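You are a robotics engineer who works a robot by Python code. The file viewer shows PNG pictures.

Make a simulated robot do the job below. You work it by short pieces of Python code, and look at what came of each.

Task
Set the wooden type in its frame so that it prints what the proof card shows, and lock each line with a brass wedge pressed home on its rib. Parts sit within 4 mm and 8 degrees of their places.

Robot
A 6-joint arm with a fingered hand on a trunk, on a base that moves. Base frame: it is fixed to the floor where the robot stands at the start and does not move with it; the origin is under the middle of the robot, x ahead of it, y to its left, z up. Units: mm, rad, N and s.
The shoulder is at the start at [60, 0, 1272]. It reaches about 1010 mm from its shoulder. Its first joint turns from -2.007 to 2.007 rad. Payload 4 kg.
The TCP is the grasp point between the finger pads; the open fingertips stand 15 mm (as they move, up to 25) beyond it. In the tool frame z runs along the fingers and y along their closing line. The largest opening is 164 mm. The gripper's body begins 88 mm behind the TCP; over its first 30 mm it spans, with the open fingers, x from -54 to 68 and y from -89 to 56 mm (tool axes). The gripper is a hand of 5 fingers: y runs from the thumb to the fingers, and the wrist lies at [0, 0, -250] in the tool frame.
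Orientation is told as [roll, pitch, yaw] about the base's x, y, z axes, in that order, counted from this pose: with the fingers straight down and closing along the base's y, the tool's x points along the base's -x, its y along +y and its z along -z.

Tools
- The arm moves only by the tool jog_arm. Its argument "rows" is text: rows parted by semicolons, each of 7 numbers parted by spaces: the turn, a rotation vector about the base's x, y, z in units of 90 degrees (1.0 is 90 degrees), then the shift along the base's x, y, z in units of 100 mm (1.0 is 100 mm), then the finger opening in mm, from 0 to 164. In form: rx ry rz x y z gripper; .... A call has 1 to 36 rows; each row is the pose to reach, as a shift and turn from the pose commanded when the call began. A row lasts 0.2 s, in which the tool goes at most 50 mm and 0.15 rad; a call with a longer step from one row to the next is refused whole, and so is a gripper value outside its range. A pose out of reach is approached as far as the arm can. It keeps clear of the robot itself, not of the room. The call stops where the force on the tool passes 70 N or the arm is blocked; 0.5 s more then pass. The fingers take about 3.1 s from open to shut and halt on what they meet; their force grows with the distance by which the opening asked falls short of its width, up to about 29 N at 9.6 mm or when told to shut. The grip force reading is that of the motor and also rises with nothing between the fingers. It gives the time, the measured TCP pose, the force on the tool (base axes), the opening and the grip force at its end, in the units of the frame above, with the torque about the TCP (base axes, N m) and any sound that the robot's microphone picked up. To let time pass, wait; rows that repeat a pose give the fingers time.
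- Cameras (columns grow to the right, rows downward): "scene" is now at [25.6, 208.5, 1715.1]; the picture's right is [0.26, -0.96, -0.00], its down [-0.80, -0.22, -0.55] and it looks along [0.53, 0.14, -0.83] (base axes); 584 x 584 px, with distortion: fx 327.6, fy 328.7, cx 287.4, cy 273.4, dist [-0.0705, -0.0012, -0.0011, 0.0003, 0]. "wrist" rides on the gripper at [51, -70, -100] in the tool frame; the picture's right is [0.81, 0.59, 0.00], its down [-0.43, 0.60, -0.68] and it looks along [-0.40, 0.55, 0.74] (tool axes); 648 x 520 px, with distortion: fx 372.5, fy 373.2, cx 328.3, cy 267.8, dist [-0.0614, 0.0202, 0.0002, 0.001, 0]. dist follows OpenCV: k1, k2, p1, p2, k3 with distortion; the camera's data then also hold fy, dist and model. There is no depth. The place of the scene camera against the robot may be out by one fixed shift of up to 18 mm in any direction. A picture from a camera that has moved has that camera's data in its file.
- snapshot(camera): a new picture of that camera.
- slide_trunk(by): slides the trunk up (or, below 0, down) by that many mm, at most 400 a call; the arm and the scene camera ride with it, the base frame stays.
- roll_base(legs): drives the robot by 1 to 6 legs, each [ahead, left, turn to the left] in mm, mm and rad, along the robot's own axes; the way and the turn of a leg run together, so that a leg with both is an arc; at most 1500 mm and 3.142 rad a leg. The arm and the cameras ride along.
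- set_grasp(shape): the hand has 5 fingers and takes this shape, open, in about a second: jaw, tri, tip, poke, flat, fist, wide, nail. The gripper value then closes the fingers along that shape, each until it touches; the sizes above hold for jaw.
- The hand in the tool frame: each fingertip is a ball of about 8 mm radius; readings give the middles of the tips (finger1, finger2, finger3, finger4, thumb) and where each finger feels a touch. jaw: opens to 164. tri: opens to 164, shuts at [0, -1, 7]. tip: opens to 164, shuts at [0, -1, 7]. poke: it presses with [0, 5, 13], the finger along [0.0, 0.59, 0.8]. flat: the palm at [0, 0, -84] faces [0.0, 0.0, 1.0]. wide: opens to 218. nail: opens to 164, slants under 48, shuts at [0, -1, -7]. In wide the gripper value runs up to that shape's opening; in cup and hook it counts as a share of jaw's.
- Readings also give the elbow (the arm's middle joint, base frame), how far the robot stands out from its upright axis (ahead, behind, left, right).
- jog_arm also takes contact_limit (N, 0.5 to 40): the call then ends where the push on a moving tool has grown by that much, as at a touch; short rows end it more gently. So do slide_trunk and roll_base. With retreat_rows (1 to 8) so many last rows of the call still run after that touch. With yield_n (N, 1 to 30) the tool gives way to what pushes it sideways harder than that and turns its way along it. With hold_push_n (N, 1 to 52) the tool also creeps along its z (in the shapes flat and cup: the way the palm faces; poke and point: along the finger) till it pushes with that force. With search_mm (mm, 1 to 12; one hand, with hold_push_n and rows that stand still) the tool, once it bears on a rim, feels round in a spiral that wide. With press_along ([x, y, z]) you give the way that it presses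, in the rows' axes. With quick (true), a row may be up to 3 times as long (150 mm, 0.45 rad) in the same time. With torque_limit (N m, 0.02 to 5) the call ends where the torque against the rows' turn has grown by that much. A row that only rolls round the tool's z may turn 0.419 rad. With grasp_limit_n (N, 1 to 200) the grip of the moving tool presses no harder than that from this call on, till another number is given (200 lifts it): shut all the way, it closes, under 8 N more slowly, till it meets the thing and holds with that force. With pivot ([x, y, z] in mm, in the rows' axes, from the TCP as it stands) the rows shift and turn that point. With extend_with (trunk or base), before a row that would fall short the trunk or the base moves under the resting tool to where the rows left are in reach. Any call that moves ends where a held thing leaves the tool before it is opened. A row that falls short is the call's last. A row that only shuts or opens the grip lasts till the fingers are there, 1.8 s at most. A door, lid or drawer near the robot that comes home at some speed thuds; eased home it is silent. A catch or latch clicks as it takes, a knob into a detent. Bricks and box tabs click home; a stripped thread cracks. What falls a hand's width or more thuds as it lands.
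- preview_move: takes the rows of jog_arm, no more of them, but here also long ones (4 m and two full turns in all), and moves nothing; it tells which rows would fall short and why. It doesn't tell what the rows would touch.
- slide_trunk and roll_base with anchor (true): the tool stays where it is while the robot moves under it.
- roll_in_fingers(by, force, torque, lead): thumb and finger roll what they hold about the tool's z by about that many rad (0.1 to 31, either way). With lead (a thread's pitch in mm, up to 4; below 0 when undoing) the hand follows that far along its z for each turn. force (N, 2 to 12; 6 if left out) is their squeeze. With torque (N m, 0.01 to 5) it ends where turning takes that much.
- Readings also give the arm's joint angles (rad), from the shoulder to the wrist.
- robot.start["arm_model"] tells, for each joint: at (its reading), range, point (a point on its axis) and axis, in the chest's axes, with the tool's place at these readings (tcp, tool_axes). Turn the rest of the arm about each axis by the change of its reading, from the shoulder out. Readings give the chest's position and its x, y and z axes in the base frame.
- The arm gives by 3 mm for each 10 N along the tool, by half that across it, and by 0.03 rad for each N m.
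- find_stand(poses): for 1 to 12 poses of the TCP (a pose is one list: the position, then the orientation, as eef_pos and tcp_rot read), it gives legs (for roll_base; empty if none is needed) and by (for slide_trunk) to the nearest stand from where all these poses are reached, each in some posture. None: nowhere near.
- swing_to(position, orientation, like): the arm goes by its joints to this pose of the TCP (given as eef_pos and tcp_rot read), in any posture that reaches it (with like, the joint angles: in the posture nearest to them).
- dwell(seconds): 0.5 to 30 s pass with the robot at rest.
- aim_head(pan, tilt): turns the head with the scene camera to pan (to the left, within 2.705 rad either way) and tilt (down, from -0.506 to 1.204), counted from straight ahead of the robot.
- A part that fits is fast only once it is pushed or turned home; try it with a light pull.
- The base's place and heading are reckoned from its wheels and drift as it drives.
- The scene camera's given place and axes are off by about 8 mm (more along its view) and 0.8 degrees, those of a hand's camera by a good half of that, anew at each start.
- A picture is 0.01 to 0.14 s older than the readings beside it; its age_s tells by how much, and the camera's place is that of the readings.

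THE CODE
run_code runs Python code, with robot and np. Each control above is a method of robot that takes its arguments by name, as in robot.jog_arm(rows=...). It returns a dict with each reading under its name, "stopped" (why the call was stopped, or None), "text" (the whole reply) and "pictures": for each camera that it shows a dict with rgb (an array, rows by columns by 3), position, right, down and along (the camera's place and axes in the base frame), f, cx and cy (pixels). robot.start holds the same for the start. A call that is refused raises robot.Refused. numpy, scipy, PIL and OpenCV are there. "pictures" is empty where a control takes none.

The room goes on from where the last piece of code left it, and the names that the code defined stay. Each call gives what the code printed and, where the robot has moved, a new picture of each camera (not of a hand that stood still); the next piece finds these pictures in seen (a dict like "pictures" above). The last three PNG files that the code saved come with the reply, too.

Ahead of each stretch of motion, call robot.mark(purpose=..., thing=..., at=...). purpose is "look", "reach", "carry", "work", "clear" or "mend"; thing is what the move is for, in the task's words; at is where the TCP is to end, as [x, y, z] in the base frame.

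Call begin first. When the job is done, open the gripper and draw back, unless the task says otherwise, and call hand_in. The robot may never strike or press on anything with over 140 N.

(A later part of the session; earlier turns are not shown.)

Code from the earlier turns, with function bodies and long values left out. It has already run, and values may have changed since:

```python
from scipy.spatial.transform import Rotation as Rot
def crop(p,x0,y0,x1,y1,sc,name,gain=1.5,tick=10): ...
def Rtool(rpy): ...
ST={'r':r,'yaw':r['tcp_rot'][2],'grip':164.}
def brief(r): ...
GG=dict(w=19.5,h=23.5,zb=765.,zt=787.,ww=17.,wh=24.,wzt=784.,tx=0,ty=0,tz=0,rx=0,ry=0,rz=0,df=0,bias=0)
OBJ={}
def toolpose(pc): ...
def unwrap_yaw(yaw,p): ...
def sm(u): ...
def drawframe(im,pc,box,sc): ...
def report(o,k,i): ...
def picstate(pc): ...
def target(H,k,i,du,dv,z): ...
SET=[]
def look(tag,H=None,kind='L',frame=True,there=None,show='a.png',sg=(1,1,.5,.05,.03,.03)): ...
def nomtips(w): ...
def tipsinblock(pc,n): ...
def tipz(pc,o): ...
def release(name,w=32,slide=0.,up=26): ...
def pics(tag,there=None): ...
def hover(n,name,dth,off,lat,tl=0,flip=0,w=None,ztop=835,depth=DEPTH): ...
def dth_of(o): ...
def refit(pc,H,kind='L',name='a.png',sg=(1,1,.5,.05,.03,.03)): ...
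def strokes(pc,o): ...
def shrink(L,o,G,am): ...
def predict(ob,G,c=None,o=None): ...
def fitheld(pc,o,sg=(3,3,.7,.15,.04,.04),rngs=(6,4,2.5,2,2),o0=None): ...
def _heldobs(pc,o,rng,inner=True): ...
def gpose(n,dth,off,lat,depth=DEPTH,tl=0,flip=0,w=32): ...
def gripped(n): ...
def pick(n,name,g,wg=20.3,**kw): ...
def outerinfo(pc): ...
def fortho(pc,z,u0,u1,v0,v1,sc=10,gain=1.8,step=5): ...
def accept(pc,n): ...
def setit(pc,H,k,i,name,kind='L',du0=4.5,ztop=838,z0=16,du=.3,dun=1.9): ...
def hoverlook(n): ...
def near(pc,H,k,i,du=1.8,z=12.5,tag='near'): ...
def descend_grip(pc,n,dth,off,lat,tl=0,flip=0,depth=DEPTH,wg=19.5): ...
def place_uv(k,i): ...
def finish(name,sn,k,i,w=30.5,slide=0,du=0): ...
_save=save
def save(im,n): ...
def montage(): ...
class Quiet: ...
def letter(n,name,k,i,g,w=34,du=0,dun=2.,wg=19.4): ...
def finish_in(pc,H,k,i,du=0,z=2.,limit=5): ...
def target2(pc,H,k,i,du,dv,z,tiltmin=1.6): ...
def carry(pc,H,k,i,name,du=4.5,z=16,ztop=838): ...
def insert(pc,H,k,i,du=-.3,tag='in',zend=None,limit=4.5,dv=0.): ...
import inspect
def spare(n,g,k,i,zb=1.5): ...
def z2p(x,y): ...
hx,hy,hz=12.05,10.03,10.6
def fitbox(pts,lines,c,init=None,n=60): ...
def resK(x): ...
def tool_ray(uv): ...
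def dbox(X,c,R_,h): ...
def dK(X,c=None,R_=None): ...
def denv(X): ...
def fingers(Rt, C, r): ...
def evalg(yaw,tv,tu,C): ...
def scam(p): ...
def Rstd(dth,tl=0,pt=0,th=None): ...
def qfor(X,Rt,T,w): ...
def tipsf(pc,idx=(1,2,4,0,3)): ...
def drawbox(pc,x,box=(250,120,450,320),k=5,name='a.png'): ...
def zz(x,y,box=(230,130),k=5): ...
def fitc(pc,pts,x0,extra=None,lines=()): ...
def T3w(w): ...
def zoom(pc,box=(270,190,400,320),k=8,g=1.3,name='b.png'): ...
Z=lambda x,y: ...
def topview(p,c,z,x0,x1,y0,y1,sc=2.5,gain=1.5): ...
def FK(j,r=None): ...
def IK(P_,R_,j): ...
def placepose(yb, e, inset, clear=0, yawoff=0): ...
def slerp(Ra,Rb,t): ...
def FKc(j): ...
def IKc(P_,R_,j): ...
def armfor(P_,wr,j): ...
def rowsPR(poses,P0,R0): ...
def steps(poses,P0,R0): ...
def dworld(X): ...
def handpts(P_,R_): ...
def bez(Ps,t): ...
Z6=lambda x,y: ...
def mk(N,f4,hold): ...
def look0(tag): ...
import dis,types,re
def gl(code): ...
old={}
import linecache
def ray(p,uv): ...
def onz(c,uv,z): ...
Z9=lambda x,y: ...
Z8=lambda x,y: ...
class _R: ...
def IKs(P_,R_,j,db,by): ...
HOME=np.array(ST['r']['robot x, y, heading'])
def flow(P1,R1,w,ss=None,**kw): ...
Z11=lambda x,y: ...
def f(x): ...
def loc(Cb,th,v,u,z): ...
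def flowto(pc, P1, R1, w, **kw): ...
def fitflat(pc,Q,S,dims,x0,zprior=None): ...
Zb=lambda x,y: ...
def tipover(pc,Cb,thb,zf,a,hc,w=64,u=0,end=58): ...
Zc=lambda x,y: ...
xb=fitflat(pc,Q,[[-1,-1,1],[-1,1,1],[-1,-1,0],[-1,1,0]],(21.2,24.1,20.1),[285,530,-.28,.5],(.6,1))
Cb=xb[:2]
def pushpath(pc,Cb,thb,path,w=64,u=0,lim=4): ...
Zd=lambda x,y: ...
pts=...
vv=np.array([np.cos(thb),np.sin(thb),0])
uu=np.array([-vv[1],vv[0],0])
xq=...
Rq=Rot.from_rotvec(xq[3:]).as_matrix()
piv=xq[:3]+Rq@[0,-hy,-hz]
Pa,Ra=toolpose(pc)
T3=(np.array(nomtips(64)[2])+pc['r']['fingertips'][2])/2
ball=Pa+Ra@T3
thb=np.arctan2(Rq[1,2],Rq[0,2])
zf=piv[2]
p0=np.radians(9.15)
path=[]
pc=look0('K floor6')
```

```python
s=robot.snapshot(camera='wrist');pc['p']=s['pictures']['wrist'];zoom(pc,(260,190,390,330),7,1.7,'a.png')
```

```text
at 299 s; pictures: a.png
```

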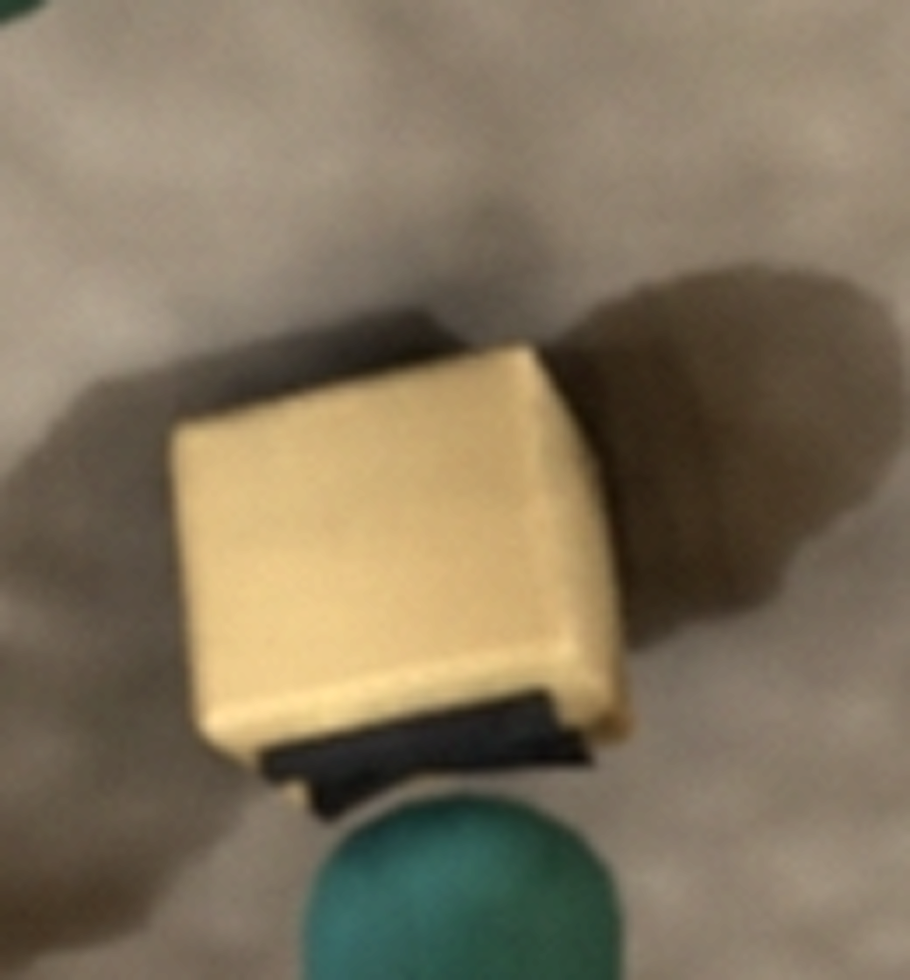

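```python
Ze=lambda x,y: zz(x,y,(260,190),7)
pts=[((-1,1,-1),Ze(169,427)),((1,1,-1),Ze(533,342)),((1,1,1),Ze(572,650)),((-1,1,1),Ze(199,736)),((1,-1,-1),Ze(601,465)),((1,-1,1),Ze(634,737)),((-1,-1,1),Ze(298,812))]
with Quiet():
    xq2=fitc(pc,pts,xq,lambda x,R_:[((x[:3]+R_@[0,-hy,-hz])[2]-1)/1.])
Rq=Rot.from_rotvec(xq2[3:]).as_matrix();piv2=xq2[:3]+Rq@[0,-hy,-hz];print(xq2[:3],Rq,'pivot',piv2,'tilt',np.degrees(np.arcsin(Rq[2,2])),'yaw',np.degrees(np.arctan2(Rq[1,2],Rq[0,2])))
Pa,Ra=toolpose(pc);ball=Pa+Ra@pc['r']['fingertips'][2];tch=Pa+Ra@pc['r']['touch'][2];print(pc['r']['fingertips'],ball,(ball-xq2[:3])@Rq,(tch-xq2[:3])@Rq)
drawbox(pc,xq2,box=(260,190,390,330),k=6)
```

```text
[265.39 541.17  14.5 ] [[ 0.38 -0.83  0.4 ]
 [ 0.92  0.35 -0.17]
 [ 0.    0.43  0.9 ]] pivot [269.53 539.47   0.61] tilt 64.4349577455859 yaw -22.722370990981958
[[112.0, -36.0, -10.3], [22.8, 31.6, 7.6], [-24.5, 32.6, 6.4], [-112.1, -36.3, -10.3], [0.1, -40.7, 6.7]] [274.43 537.61  32.1 ] [ 0.2  -1.17 20.07] [-4.19 -4.95 11.22]
at 299 s; pictures: a.png
```

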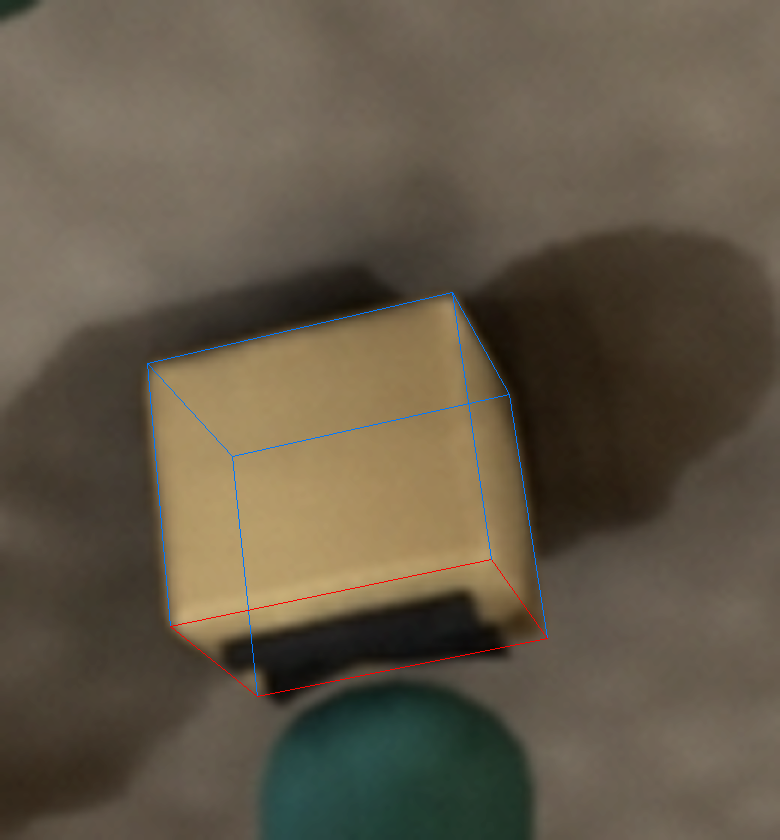

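```python
thb=np.arctan2(Rq[1,2],Rq[0,2]);Cb=piv2[:2]-10.05*np.array([np.cos(thb),np.sin(thb)]);thK=thb-np.pi/2;print(Cb,np.degrees(thK))
OBJ['K']=dict(kind='L',x=Cb[0],y=Cb[1],th=thK);DZT=.7-GG['zb']
g=dict(dth=21,off=-.3,lat=2.2,tl=-2,depth=4.6-DZT,flip=0)
qg=gpose('K',**g,w=36);Rh=Rtool(qg[3:6]);Ph=qg[:3]+[0,0,20];print(qg)
poses=[(Pa+[-.5,0,3],Ra,64),(Pa+[-.5,0,10],Ra,64)];n=15
for s in np.arange(1,n+1)/n:
    s_=.6*sm(s)+.4*s;poses.append((bez([Pa+[-.5,0,10],Pa+[0,0,28],Ph+[0,0,16],Ph],s_),slerp(Ra,Rh,s_),36 if s>.2 else 64))
rows=rowsPR(poses,Pa,Ra);pv=robot.preview_move(rows=rows)['text'];print(steps(poses,Pa,Ra),pv)
if pv.startswith('every'):
    r=robot.jog_arm(rows=rows);ST['r']=r;ST['grip']=36;brief(r);print(r['joint angles'])
    pc=look0('K floor7');zoom(pc,(280,155,380,265),9,1.6,'a.png')
```

```text
[260.26 543.35] -112.72237099098196
[262.6  542.7   23.32  -0.01  -0.03  -3.17  36.  ]
(np.float64(7.0), np.float64(0.13400028486308513)) every row is in reach
fingertips at the last pose, as now bent (base frame): [[374.0, 576.0, 49.0], [283.0, 510.0, 33.0], [236.0, 510.0, 36.0], [150.0, 582.0, 56.0], [262.0, 583.0, 36.0]]
t 302.5 pos [261.2, 541.7, 44.0] rot [-0.014, -0.034, 3.116] F [0.1, 0.4, -0.4] w 35.0 gf 0.0 stop None
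    joints allow a turn about the tool's z of: [0.349, -5.585]
[-1.173, 1.133, 0.0, 1.703, 0.126, 0.304, 2.646]
at 303 s; pictures: scene, wrist, a.png
```

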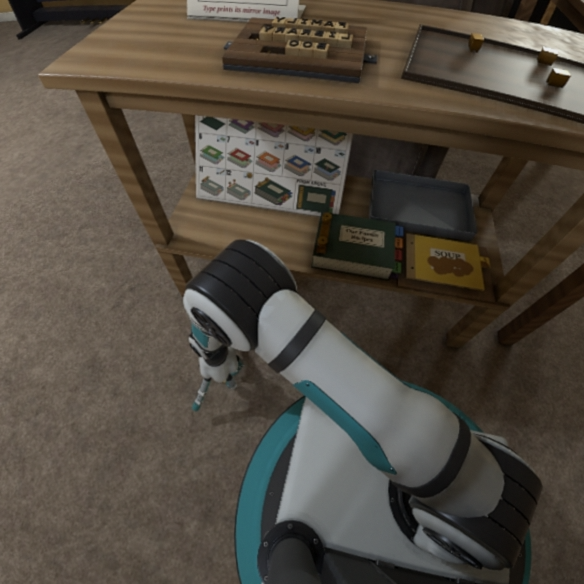

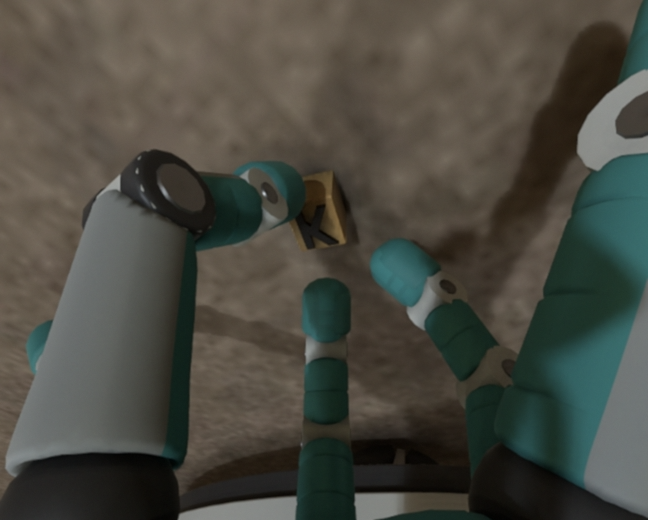

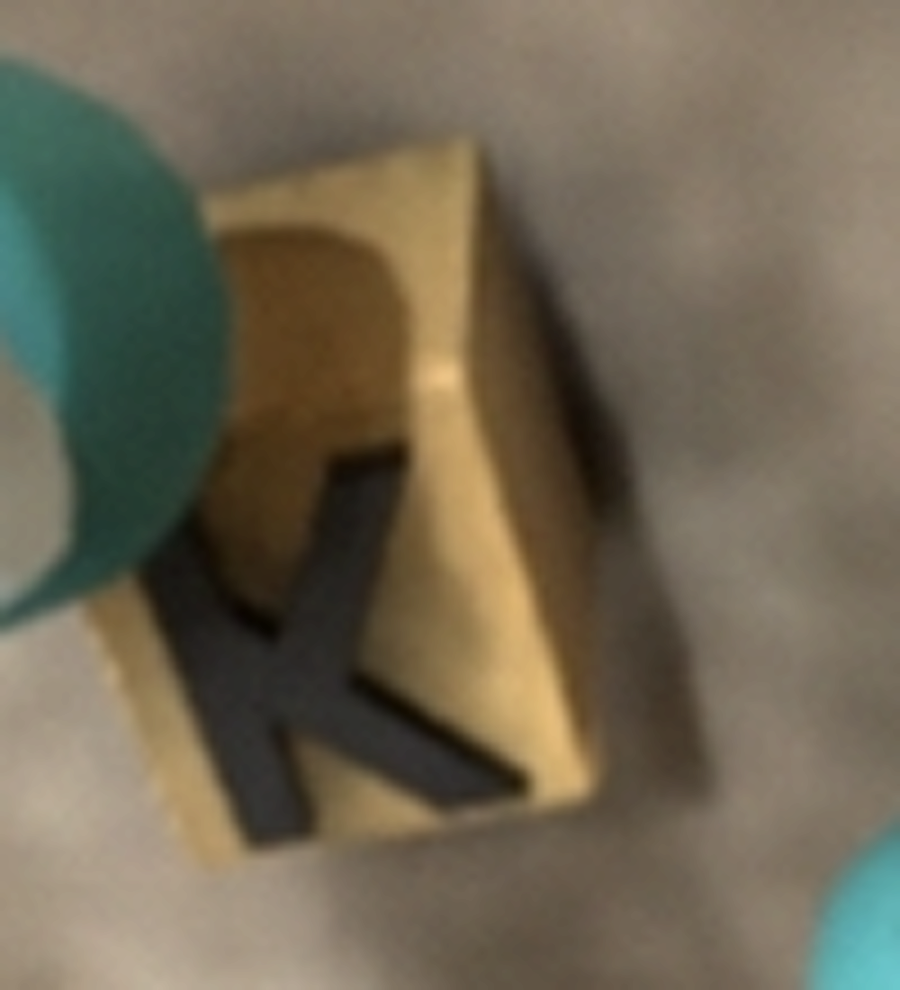

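```python
pts=[((-1,1,-1),Z9(481,134)),((-1,1,1),Z9(467,368)),((1,1,1),Z9(598,799)),((1,-1,1),Z9(196,874))]
lines=[((-1,-1,1),(1,-1,1),Z9(79,603)),((-1,-1,-1),(-1,1,-1),Z9(205,199)),((1,1,-1),(1,1,1),Z9(602,650))]
with Quiet():
    x8=fitc(pc,pts,np.r_[Cb,11.3,0,0,thK],lambda x,R_:[R_[0,2]/.005,R_[1,2]/.005,(x[2]-11.3)/1.5],lines)
R8=Rot.from_rotvec(x8[3:]).as_matrix();print(x8,np.degrees(np.arctan2(R8[1,0],R8[0,0])))
o,ob,sd=fitheld(pc,dict(kind='L',x=x8[0],y=x8[1],th=np.arctan2(R8[1,0],R8[0,0]),dz=x8[2]-hz-GG['zb']),sg=(3,3,1.0,.1,.002,.002),rngs=(4,2.5,2));print(o,o['dz']+GG['zb'],np.degrees(o['th']),sum(len(b['L']) for b in ob))
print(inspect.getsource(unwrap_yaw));print(picstate(pc))
```

```text
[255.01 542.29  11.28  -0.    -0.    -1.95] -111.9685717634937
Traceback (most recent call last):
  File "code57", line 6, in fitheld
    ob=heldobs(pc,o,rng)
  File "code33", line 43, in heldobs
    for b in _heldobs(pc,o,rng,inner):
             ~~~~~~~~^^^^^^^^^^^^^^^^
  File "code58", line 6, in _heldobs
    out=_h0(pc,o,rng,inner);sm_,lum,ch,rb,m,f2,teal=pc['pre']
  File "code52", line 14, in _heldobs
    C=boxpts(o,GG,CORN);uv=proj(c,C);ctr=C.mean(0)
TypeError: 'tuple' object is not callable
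at 303 s; pictures: none, as the robot has not moved
```

```python
import ast
def restore():
    last={}
    for k_,v_ in sorted(((k_,v_) for k_,v_ in linecache.cache.items() if re.fullmatch(r'code\d+',k_) and len(v_)>2),key=lambda kv:int(kv[0][4:])):
        src=''.join(v_[2])
        try: tree=ast.parse(src)
        except Exception: continue
        for nd in tree.body:
            if isinstance(nd,ast.FunctionDef): last[nd.name]=(k_,ast.get_source_segment(src,nd))
            elif isinstance(nd,ast.Assign) and isinstance(nd.value,ast.Lambda) and isinstance(nd.targets[0],ast.Name): last[nd.targets[0].id]=(k_,ast.get_source_segment(src,nd))
    for n_,(k_,s_) in last.items():
        if n_ in old and not callable(globals().get(n_)): print('restore',n_,k_,s_[:200]);exec(s_,globals())
restore()
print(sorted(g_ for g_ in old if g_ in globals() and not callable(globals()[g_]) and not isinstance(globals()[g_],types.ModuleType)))
o,ob,sd=fitheld(pc,dict(kind='L',x=x8[0],y=x8[1],th=np.arctan2(R8[1,0],R8[0,0]),dz=x8[2]-hz-GG['zb']),sg=(3,3,1.0,.1,.002,.002),rngs=(4,2.5,2));print(o,o['dz']+GG['zb'],np.degrees(o['th']),sum(len(b['L']) for b in ob))
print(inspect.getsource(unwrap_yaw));print(picstate(pc))
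```

```text
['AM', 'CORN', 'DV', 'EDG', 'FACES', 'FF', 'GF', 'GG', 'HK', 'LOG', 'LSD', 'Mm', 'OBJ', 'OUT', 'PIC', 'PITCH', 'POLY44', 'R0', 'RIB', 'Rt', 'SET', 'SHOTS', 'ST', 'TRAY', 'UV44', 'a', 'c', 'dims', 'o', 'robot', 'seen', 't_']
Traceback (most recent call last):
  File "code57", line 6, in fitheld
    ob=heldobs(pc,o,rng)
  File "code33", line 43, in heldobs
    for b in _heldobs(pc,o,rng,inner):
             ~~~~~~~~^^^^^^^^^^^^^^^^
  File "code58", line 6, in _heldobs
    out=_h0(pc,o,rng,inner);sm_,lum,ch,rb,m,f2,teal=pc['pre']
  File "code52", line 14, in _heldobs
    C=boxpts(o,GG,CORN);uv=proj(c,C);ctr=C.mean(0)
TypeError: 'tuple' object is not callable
at 303 s; pictures: none, as the robot has not moved
```

```python
print(old['dims'])
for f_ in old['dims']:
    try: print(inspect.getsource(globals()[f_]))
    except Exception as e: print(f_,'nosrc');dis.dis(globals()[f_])
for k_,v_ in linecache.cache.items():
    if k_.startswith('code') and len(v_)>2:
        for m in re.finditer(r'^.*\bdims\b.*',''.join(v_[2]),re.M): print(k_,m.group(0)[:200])
import gc
print([f_ for f_ in gc.get_objects() if isinstance(f_,types.FunctionType) and f_.__name__=='dims'])
```

```text
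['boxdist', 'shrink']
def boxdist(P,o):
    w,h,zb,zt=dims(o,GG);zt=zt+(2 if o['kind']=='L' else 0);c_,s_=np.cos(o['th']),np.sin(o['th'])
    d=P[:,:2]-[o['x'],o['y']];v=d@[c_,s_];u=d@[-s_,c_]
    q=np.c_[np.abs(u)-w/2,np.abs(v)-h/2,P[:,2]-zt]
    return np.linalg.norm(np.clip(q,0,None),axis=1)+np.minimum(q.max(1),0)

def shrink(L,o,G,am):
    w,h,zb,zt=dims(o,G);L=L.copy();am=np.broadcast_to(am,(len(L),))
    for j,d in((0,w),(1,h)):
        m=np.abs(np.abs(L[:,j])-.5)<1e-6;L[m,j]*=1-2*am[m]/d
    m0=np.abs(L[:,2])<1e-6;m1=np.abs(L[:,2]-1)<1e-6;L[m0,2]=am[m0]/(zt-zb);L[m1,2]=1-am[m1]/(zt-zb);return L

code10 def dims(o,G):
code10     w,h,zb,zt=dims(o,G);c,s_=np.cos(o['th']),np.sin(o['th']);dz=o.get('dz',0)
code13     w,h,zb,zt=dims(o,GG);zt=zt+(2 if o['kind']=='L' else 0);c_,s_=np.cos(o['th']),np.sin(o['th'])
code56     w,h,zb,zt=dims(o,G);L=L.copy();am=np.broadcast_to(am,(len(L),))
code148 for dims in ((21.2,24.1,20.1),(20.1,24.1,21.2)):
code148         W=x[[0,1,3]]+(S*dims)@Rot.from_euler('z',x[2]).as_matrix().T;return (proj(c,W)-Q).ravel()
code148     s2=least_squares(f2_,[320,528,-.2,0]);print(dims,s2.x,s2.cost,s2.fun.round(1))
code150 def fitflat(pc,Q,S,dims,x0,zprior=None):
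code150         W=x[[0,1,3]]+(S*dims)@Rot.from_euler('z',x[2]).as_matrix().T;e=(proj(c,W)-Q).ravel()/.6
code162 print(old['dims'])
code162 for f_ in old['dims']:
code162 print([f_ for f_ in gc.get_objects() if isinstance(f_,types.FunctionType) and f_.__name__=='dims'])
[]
at 303 s; pictures: none, as the robot has not moved
```

```python
src=''.join(linecache.cache['code10'][2]);m=re.search(r'^def dims\(.*\n(?:    .*\n)*',src,re.M);print(m.group(0));exec(m.group(0),globals())
KEEP={n_:globals()[n_] for n_ in old if n_ in globals() and (callable(globals()[n_]) or n_ in('CORN','HK','R0','Mm','t_','EDG','FACES','OUT','DV','FF','GF','LSD','PITCH','POLY44','UV44')) and n_ not in('robot','go')}
def guard():
    for n_,v_ in KEEP.items():
        if globals()[n_] is not v_ and not (callable(v_) and callable(globals()[n_])): print('restored',n_);globals()[n_]=v_
o,ob,sd=fitheld(pc,dict(kind='L',x=x8[0],y=x8[1],th=np.arctan2(R8[1,0],R8[0,0]),dz=x8[2]-hz-GG['zb']),sg=(3,3,1.0,.1,.002,.002),rngs=(4,2.5,2));print(o,o['dz']+GG['zb'],np.degrees(o['th']),sum(len(b['L']) for b in ob))
print(picstate(pc))
```

```text
{'kind': 'L', 'x': np.float64(254.12847367493623), 'y': np.float64(542.783827144143), 'th': np.float64(-1.9602695057372619), 'dz': np.float64(-767.231102536234), 'rx': np.float64(-1.1665439237178163e-06), 'ry': np.float64(-5.02526156916315e-07)} 0.6915340418149754 -112.31516938694102 4
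[261.07 541.99  44.21  -0.01  -0.03  -3.17  36.  ]
at 303 s; pictures: none, as the robot has not moved
```

```python
OBJ['K']=dict(kind='L',x=x8[0],y=x8[1],th=np.arctan2(R8[1,0],R8[0,0]));DZT=x8[2]-hz-GG['zb']
g=dict(dth=20,off=.3,lat=3.0,tl=-2,depth=4.5-DZT,flip=0)
with Quiet():
    r=descend_grip(pc,'K',wg=19.8,**g)
pc=look0('K3 grip');print(r['fingertips'],toolpose(pc)[0]);zoom(pc,(270,180,380,300),8,1.6,'a.png')
if not r['stopped'] and r['gripper_force']>4:
    with Quiet():
        r=robot.jog_arm(rows='; '.join('0 0 0 0 0 %.2f 19.8'%z for z in (.03,.09,.14,.15,.15,.15,.15,.15)));ST['r']=r;brief(r)
    pc=look0('K3 lifted');print(r['fingertips']);zoom(pc,(270,180,380,300),8,1.6,'b.png')
```

```text
with real tips (array([6.45, 5.26, 3.78]), {}, {}, 15.0, 21.6)
t 303.8 pos [256.0, 541.4, 22.5] rot [-0.013, -0.036, 3.106] F [-1.0, 0.1, 0.7] w 35.0 gf 0.1 stop None
t 304.9 pos [255.9, 541.2, 22.7] rot [-0.013, -0.036, 3.106] F [-0.3, 0.2, -0.1] w 23.2 gf 12.6 stop None
    touch: [-, [2.6, 6.6, 4.2], [-8.9, 11.3, 5.8], -, [-2.7, -11.3, 5.3]]
[[106.2, -34.2, -5.6], [8.3, 8.9, 4.3], [-11.7, 15.8, 5.8], [-105.1, -33.4, -4.0], [-0.2, -15.6, 5.4]] [256.86 540.36  21.28]
t 307.0 pos [257.7, 541.3, 35.6] rot [-0.013, -0.036, 3.106] F [-0.7, 0.0, 0.8] w 22.1 gf 6.1 stop None
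    touch: [-, [1.3, 7.5, 4.8], [-8.1, 10.3, 6.8], -, [-1.5, -13.4, 6.8]]
[[89.2, -29.4, 4.8], [8.4, 11.5, 4.7], [-11.2, 15.1, 5.7], [-96.0, -31.1, 1.4], [0.3, -19.1, 5.7]]
at 307 s; pictures: scene, wrist, a.png, b.png
```

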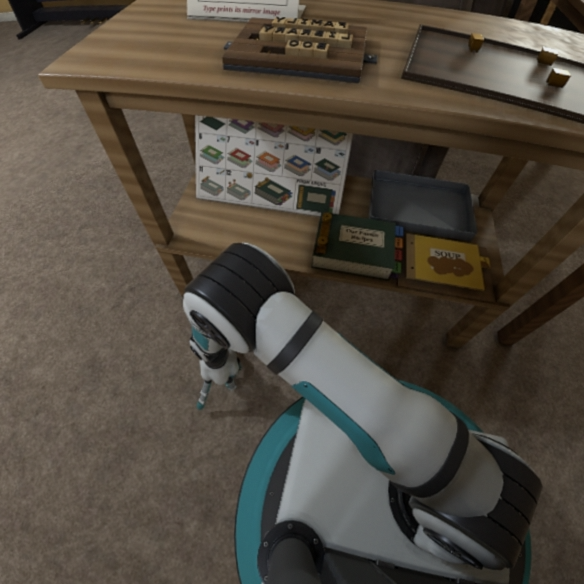

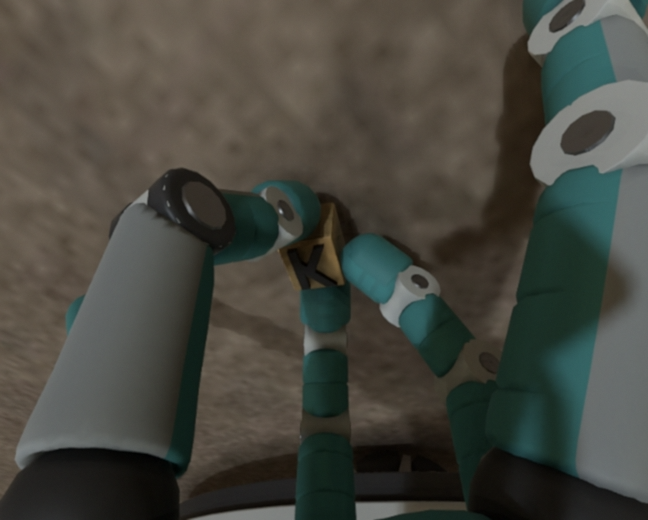

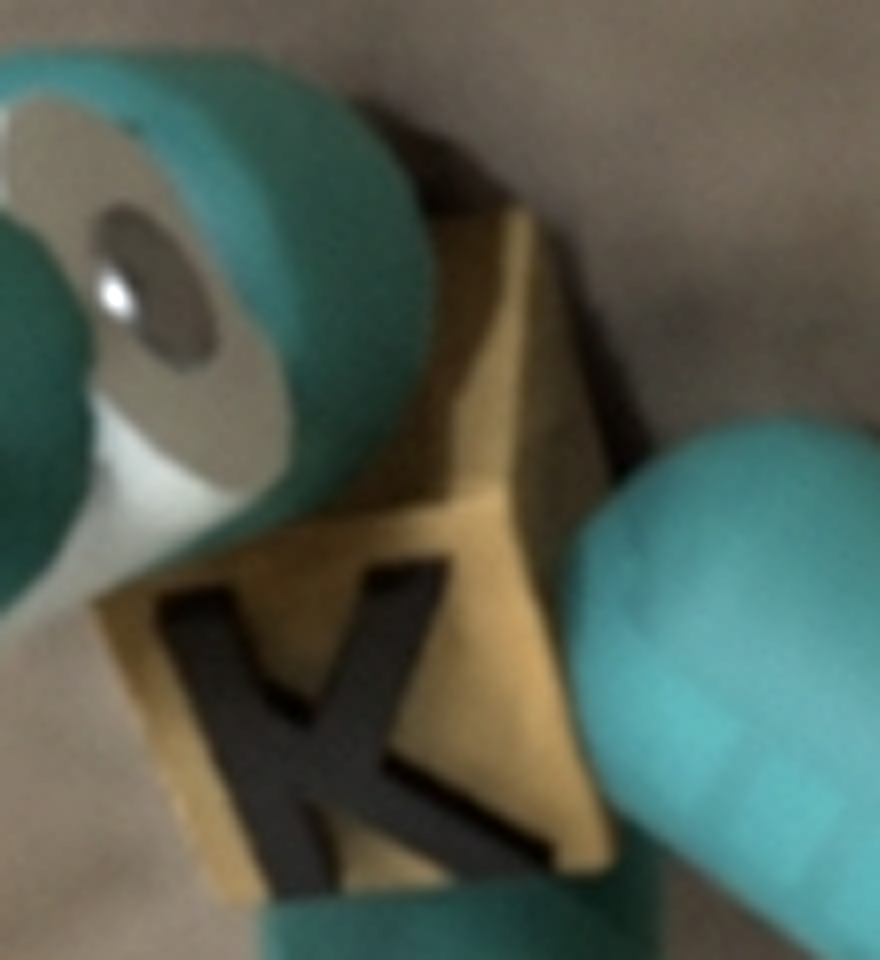

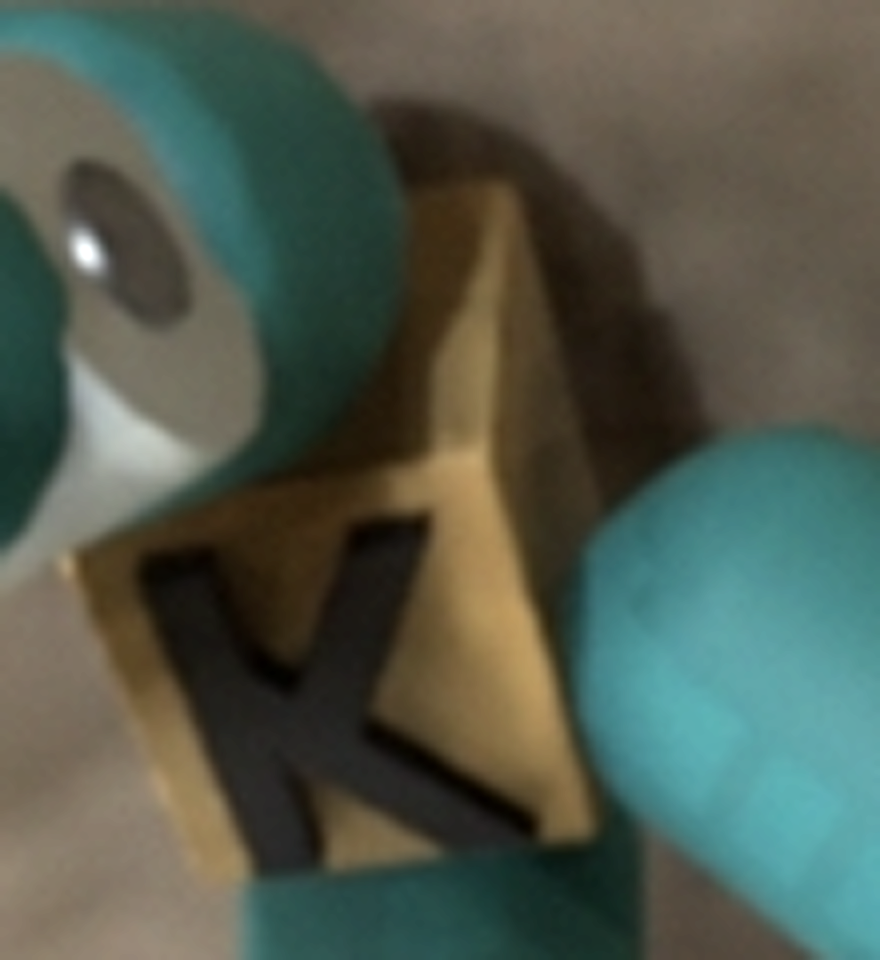

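```python
with Quiet():
    r=robot.jog_arm(rows='; '.join(['0 0 0 0 0 0 16.6']*6));ST['r']=r;ST['grip']=16.6;brief(r)
pc=look0('K3 tight');print(r['fingertips']);zoom(pc,(270,180,380,300),8,1.6,'b.png')
```

```text
t 308.7 pos [257.7, 541.3, 35.6] rot [-0.013, -0.036, 3.106] F [0.1, 0.1, -0.4] w 22.6 gf 17.1 stop None
    touch: [-, [0.7, 6.7, 3.7], [-9.6, 10.7, 5.4], -, [-1.3, -11.4, 5.6]]
[[89.2, -29.4, 4.8], [6.0, 10.1, 3.1], [-12.0, 14.8, 6.0], [-94.0, -30.5, 2.9], [-0.1, -16.1, 5.1]]
at 309 s; pictures: scene, wrist, b.png
```

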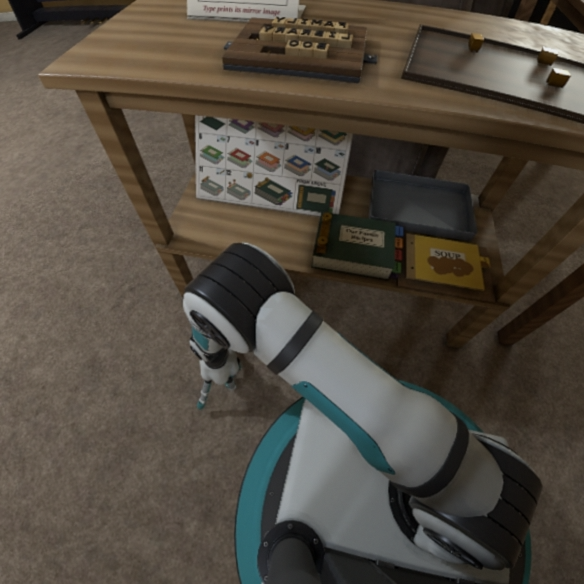

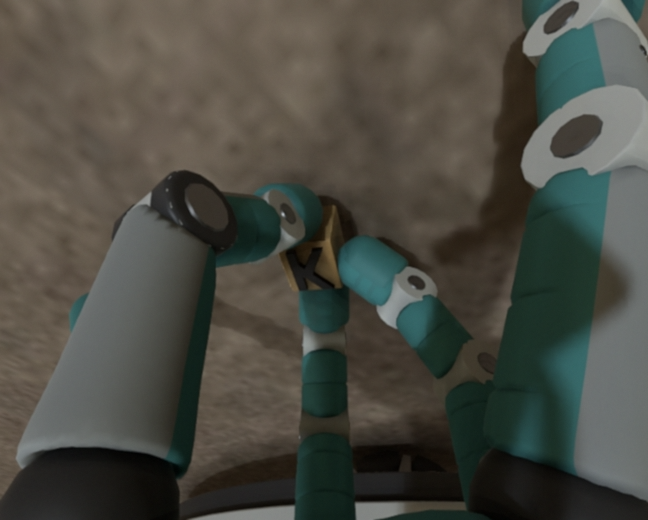

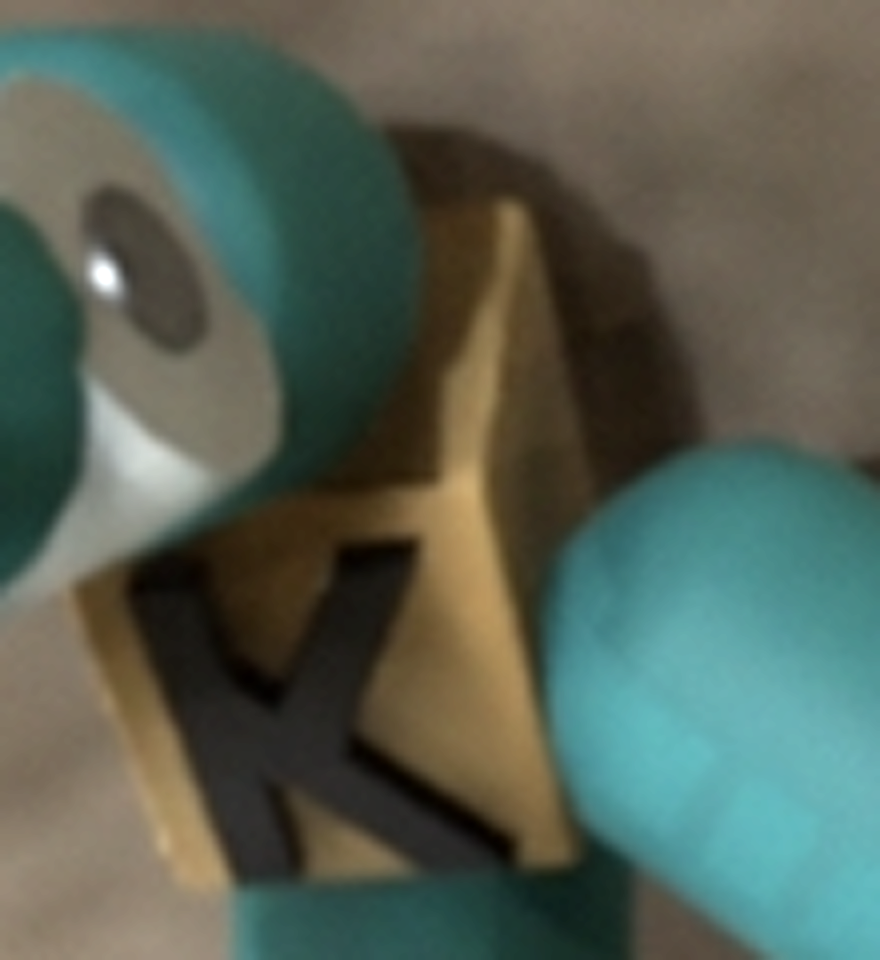

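```python
def fithand(pc,pts,lines,x0):
    with Quiet(): x=fitc(pc,pts,x0,None,lines)
    P_,R_=toolpose(pc);Rb=Rot.from_rotvec(x[3:]).as_matrix();return (R_.T@(x[:3]-Rb@[0,0,hz]-P_),R_.T@Rb),x
pts=[((-1,1,-1),Z8(520,199)),((-1,1,1),Z8(478,477)),((1,1,1),Z8(582,864)),((1,-1,1),Z8(176,892))]
lines=[((-1,-1,1),(1,-1,1),Z8(70,597)),((-1,-1,-1),(-1,1,-1),Z8(425,203)),((-1,-1,1),(-1,1,1),Z8(300,493)),((-1,1,-1),(1,1,-1),Z8(592,480))]
H,x9=fithand(pc,pts,lines,x8+[2,0,14,0,0,0]);print(H,x9)
Pa,Ra=toolpose(pc);R9=Rot.from_rotvec(x9[3:]).as_matrix();print('tips',(Pa+np.array(pc['r']['fingertips'])[[1,2,4]]@Ra.T-x9[:3])@R9+[0,0,hz])
robot.mark(purpose='mend',thing='type K',at=[551,441,796])
Rn=Rstd(21,-2);n=18
poses=[(bez([Pa,Pa+[0,0,50],Pa+[10,-10,80],Pa+[15,-15,95]],s_),slerp(Ra,Rn,s_),16.6) for s_ in [.5*sm(s)+.5*s for s in np.arange(1,n+1)/n]]
rows=rowsPR(poses,Pa,Ra);pv=robot.preview_move(rows=rows)['text'];print(steps(poses,Pa,Ra),pv)
if pv.startswith('every'):
    with Quiet():
        r=robot.jog_arm(rows=rows);ST['r']=r;brief(r)
    pc=look0('K3 up');print(r['fingertips'],r['joint angles']);zoom(pc,(270,180,380,300),8,1.6,'b.png')
```

```text
(array([-5.81,  1.61, 20.68]), array([[-0.41,  0.91, -0.1 ],
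       [ 0.91,  0.41, -0.04],
       [ 0.  , -0.11, -0.99]])) [250.75 538.89  26.92   0.04  -0.07  -2.02]
tips [[  2.84  16.02  15.99]
 [ 14.51   1.3   14.68]
 [-18.56  -0.4   15.64]]
(np.float64(7.612063099594036), np.float64(0.14007132307104136)) every row is in reach
fingertips at the last pose, as now bent (base frame): [[210.0, 596.0, 123.0], [279.0, 536.0, 127.0], [291.0, 521.0, 125.0], [283.0, 427.0, 131.0], [257.0, 519.0, 126.0]]
t 312.8 pos [273.1, 527.6, 129.0] rot [-0.023, -0.036, -1.154] F [-0.3, 0.8, -1.1] w 22.2 gf 17.8 stop None
    touch: [-, [0.7, 7.6, 4.0], [-10.4, 11.1, 6.0], -, [-2.1, -12.2, 5.9]]
[[89.2, -29.4, 4.8], [6.3, 9.3, 4.4], [-10.8, 15.3, 6.1], [-94.0, -30.5, 2.9], [-0.1, -16.1, 5.1]] [-1.164, 0.911, 0.0, 1.833, -0.028, 0.436, 0.768]
at 313 s; pictures: scene, wrist, b.png
```

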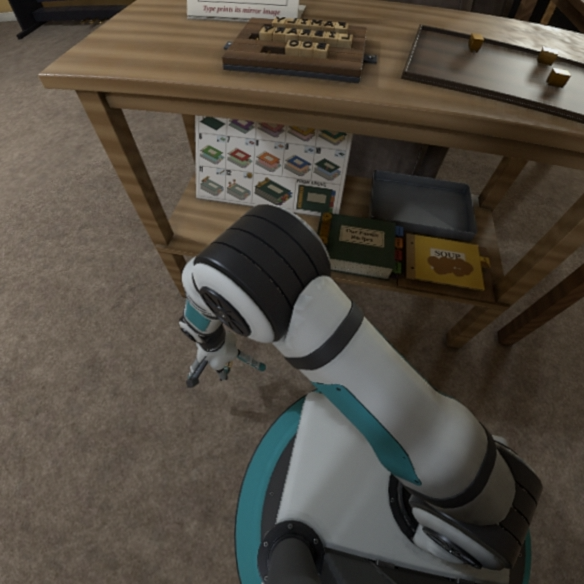

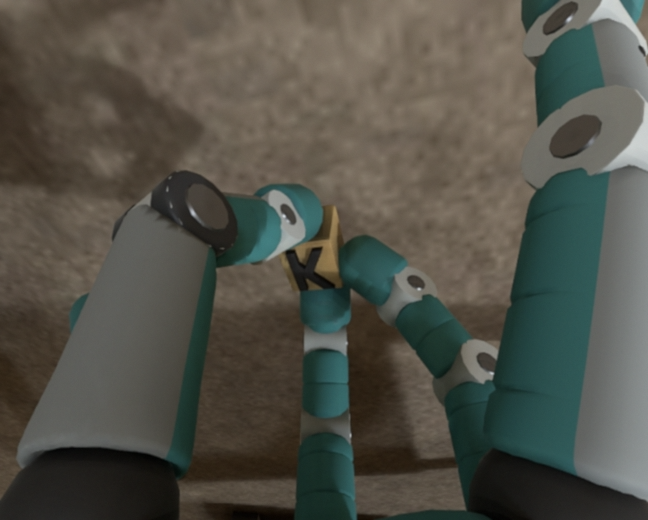

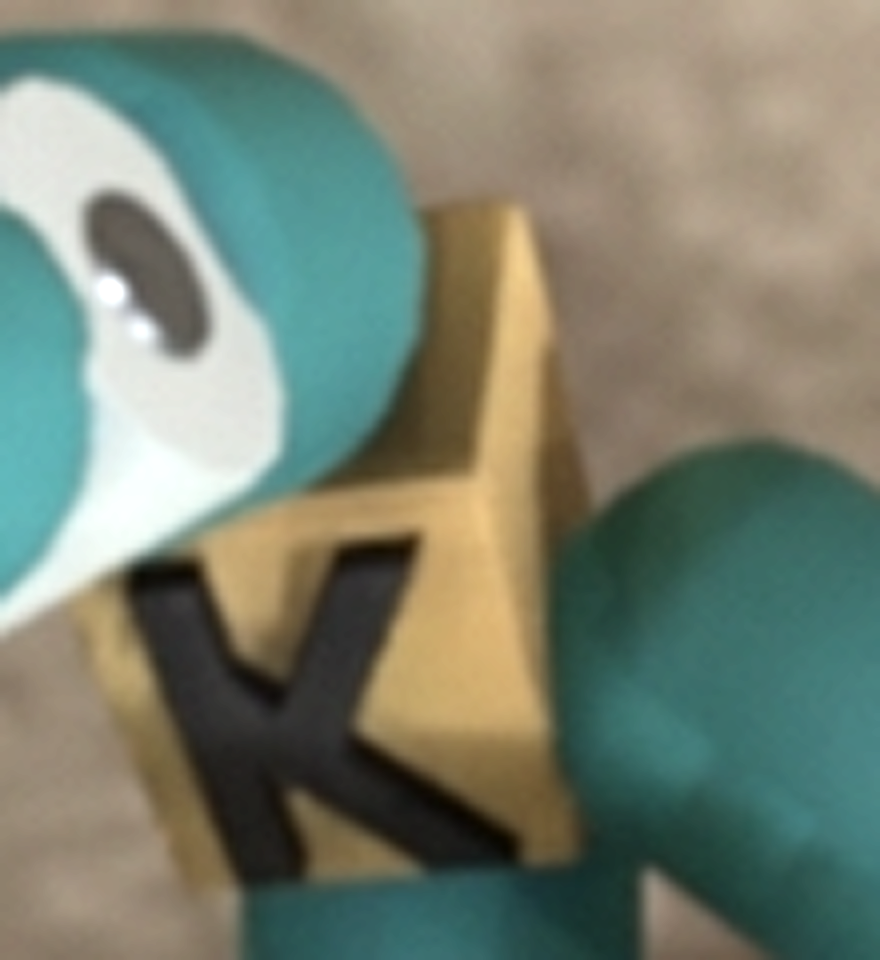

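```python
with Quiet():
    for by in (370,350):
        r=robot.slide_trunk(by=by);ST['r']=r;brief(r)
        if r['stopped']: break
    if not r['stopped']:
        x_,y_,h_=r['robot x, y, heading'];dx,dy=HOME[0]-x_,HOME[1]-y_
        r=robot.roll_base(legs=[[float(dx*np.cos(h_)+dy*np.sin(h_)),float(-dx*np.sin(h_)+dy*np.cos(h_)),0.]]);ST['r']=r;brief(r)
print(r['text'])
```

```text
t 318.0 pos [273.1, 526.9, 500.5] rot [-0.023, -0.037, -1.157] F [1.2, 0.0, -1.3] w 22.2 gf 18.0 stop None
    touch: [-, [0.0, 8.9, 3.0], [-10.2, 9.7, 6.4], -, [-1.9, -12.9, 4.9]]
t 322.9 pos [273.1, 527.2, 849.3] rot [-0.021, -0.036, -1.155] F [0.9, 0.8, -0.6] w 22.4 gf 18.9 stop None
    touch: [-, [0.8, 9.2, 4.0], [-8.5, 11.1, 6.4], -, [-2.1, -12.8, 5.2]]
t 324.9 pos [327.5, 674.5, 851.8] rot [-0.023, -0.036, -1.156] F [-0.3, -0.5, -0.3] w 22.0 gf 17.3 stop None
    touch: [-, [0.3, 8.5, 3.8], [-9.9, 11.4, 6.0], -, [-2.0, -11.7, 5.3]]
t: 324.9
eef_pos: [327.5, 674.5, 851.8]
tcp_rot: [-0.023, -0.036, -1.156]
force: [-0.3, -0.5, -0.3]
wrist_torque: [0.01, -0.04, -0.02]
width: 22.0
gripper_force: 17.3
shape: tip
fingertips: [[89.2, -29.4, 4.8], [5.8, 10.1, 4.2], [-10.4, 13.4, 6.0], [-94.0, -30.5, 2.9], [-0.1, -16.1, 5.1]]
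touch: [-, [0.3, 8.5, 3.8], [-9.9, 11.4, 6.0], -, [-2.0, -11.7, 5.3]]
joint angles: [-1.162, 0.895, 0.0, 1.843, -0.028, 0.442, 0.77]
elbow: [250.9, 503.0, 1459.3]
trunk travel left (down, up): [-797.0, 193.0]
robot x, y, heading: [69.1, 229.1, -0.002]
stands out: [319.0, 335.0, 527.0, 319.0]
chest position: [70.4, 232.0, 1269.1]
chest axes: [[1.0, -0.004, -0.0005], [0.004, 1.0, -0.0028], [0.0005, 0.0028, 1.0]]
head pan, tilt: [0.265, 0.984]
at 325 s; pictures: scene, wrist
```

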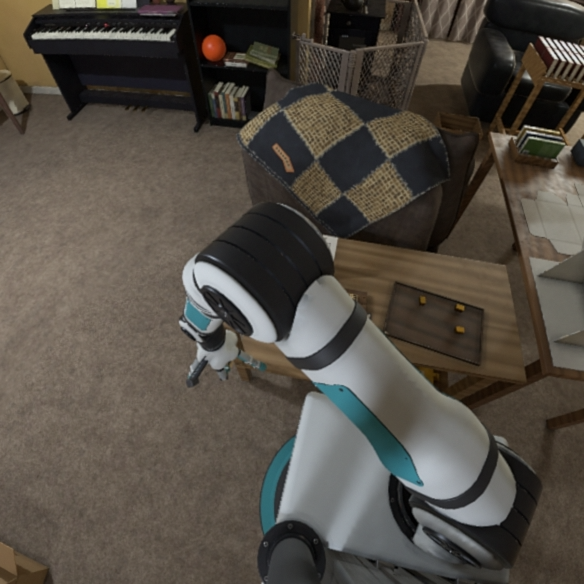

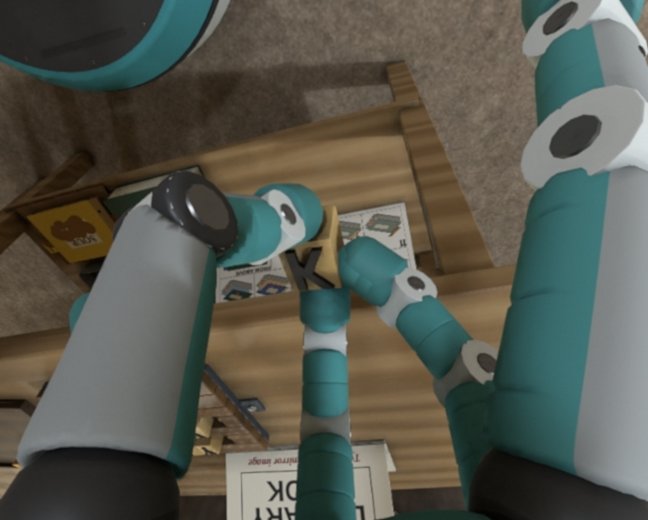

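```python
pc=look0('K3 back');Pa,Ra=toolpose(pc)
q1=target(H,2,3,3,0,34);R1=Rtool(q1[3:6]);P1=q1[:3];print(q1)
robot.mark(purpose='carry',thing='type K',at=[round(x) for x in target(H,2,3,0,0,3)[:3]])
n=13;poses=[(bez([Pa,Pa+[120,-40,0],P1+[-10,60,26],P1+[0,0,18],P1],s_),slerp(Ra,R1,s_),16.6) for s_ in sm(np.arange(1,n+1)/n)*.7+.3*np.arange(1,n+1)/n]
print(steps(poses,Pa,Ra),[round(dworld(handpts(p_,r_)).min()-9) for p_,r_,_ in poses])
with Quiet():
    r=robot.jog_arm(rows=rowsPR(poses,Pa,Ra));ST['r']=r;brief(r)
pc=look0('K3 over');pc['there']=list(SET)
im=np.clip(pc['p']['rgb']*1.5,0,255).astype(np.uint8);box=(200,100,560,400)
_save(drawframe(crop(pc['p'],*box,3.5,None,1.5,20),pc,box,3.5),'a.png')
```

```text
[548.6  448.84 825.12  -0.04  -0.1   -1.1   16.6 ]
(np.float64(44.25596958000066), np.float64(0.008871758166482977)) [134, 115, 97, 85, 71, 57, 47, 43, 40, 36, 33, 29, 27]
t 328.8 pos [546.5, 449.1, 823.6] rot [-0.036, -0.095, -1.099] F [0.7, -0.1, 0.0] w 22.0 gf 16.9 stop None
    touch: [-, [1.2, 7.6, 4.0], [-9.0, 11.4, 5.6], -, [-1.9, -12.3, 5.3]]
at 329 s; pictures: scene, wrist, a.png
```

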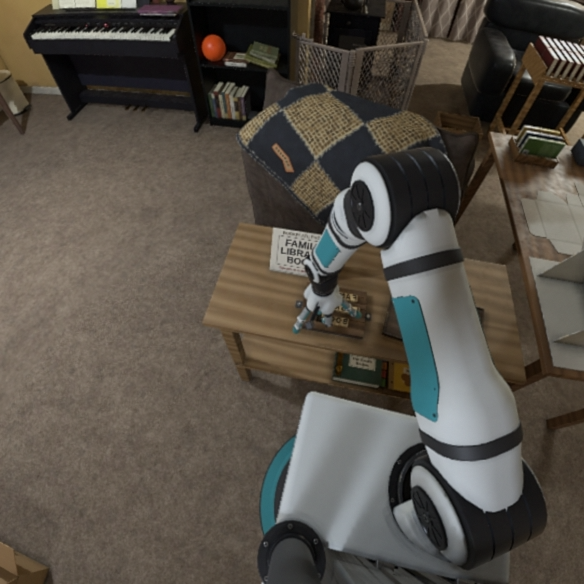

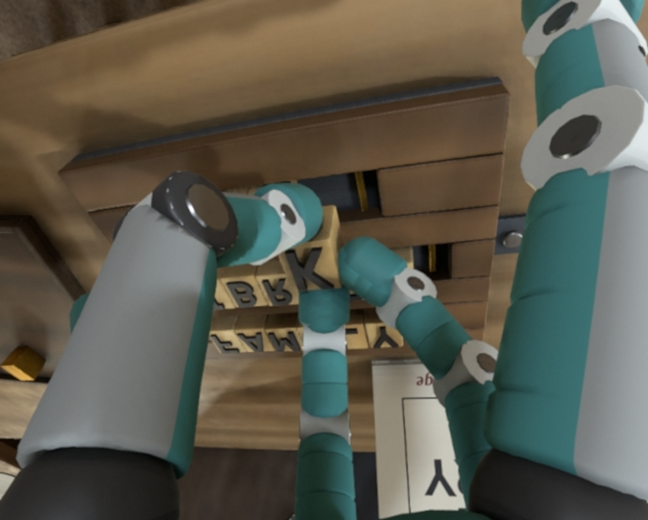

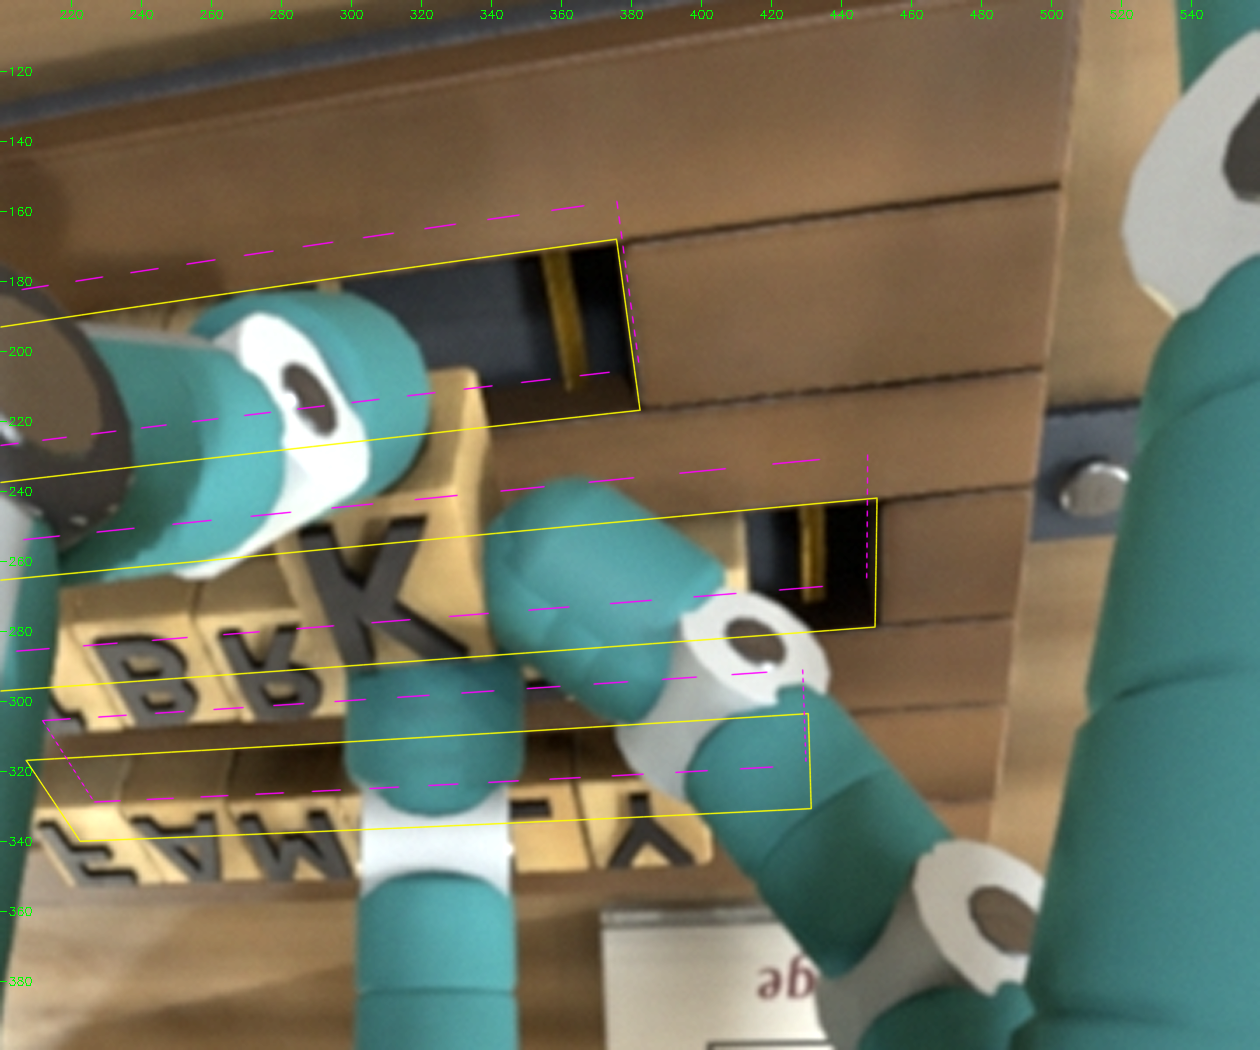

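```python
guard()
with Quiet():
    pc,o,H=look('K3 over',H,'L',show='a.png',sg=(1.,1.,1.,.05,.04,.04));d=report(o,2,3)
    print('e',pc['e']);print(tipz(pc,o))
montage();print(pc['e'],tipz(pc,o))
```

```text
bottom: du 2.67 dv -1.78 z 34.59  dth -0.54 tilt 1.01 -1.20
[-0.56 -0.04  0.24  0.   -0.   -0.  ] [13.04 12.66 14.37]
at 329 s; pictures: m.png
```

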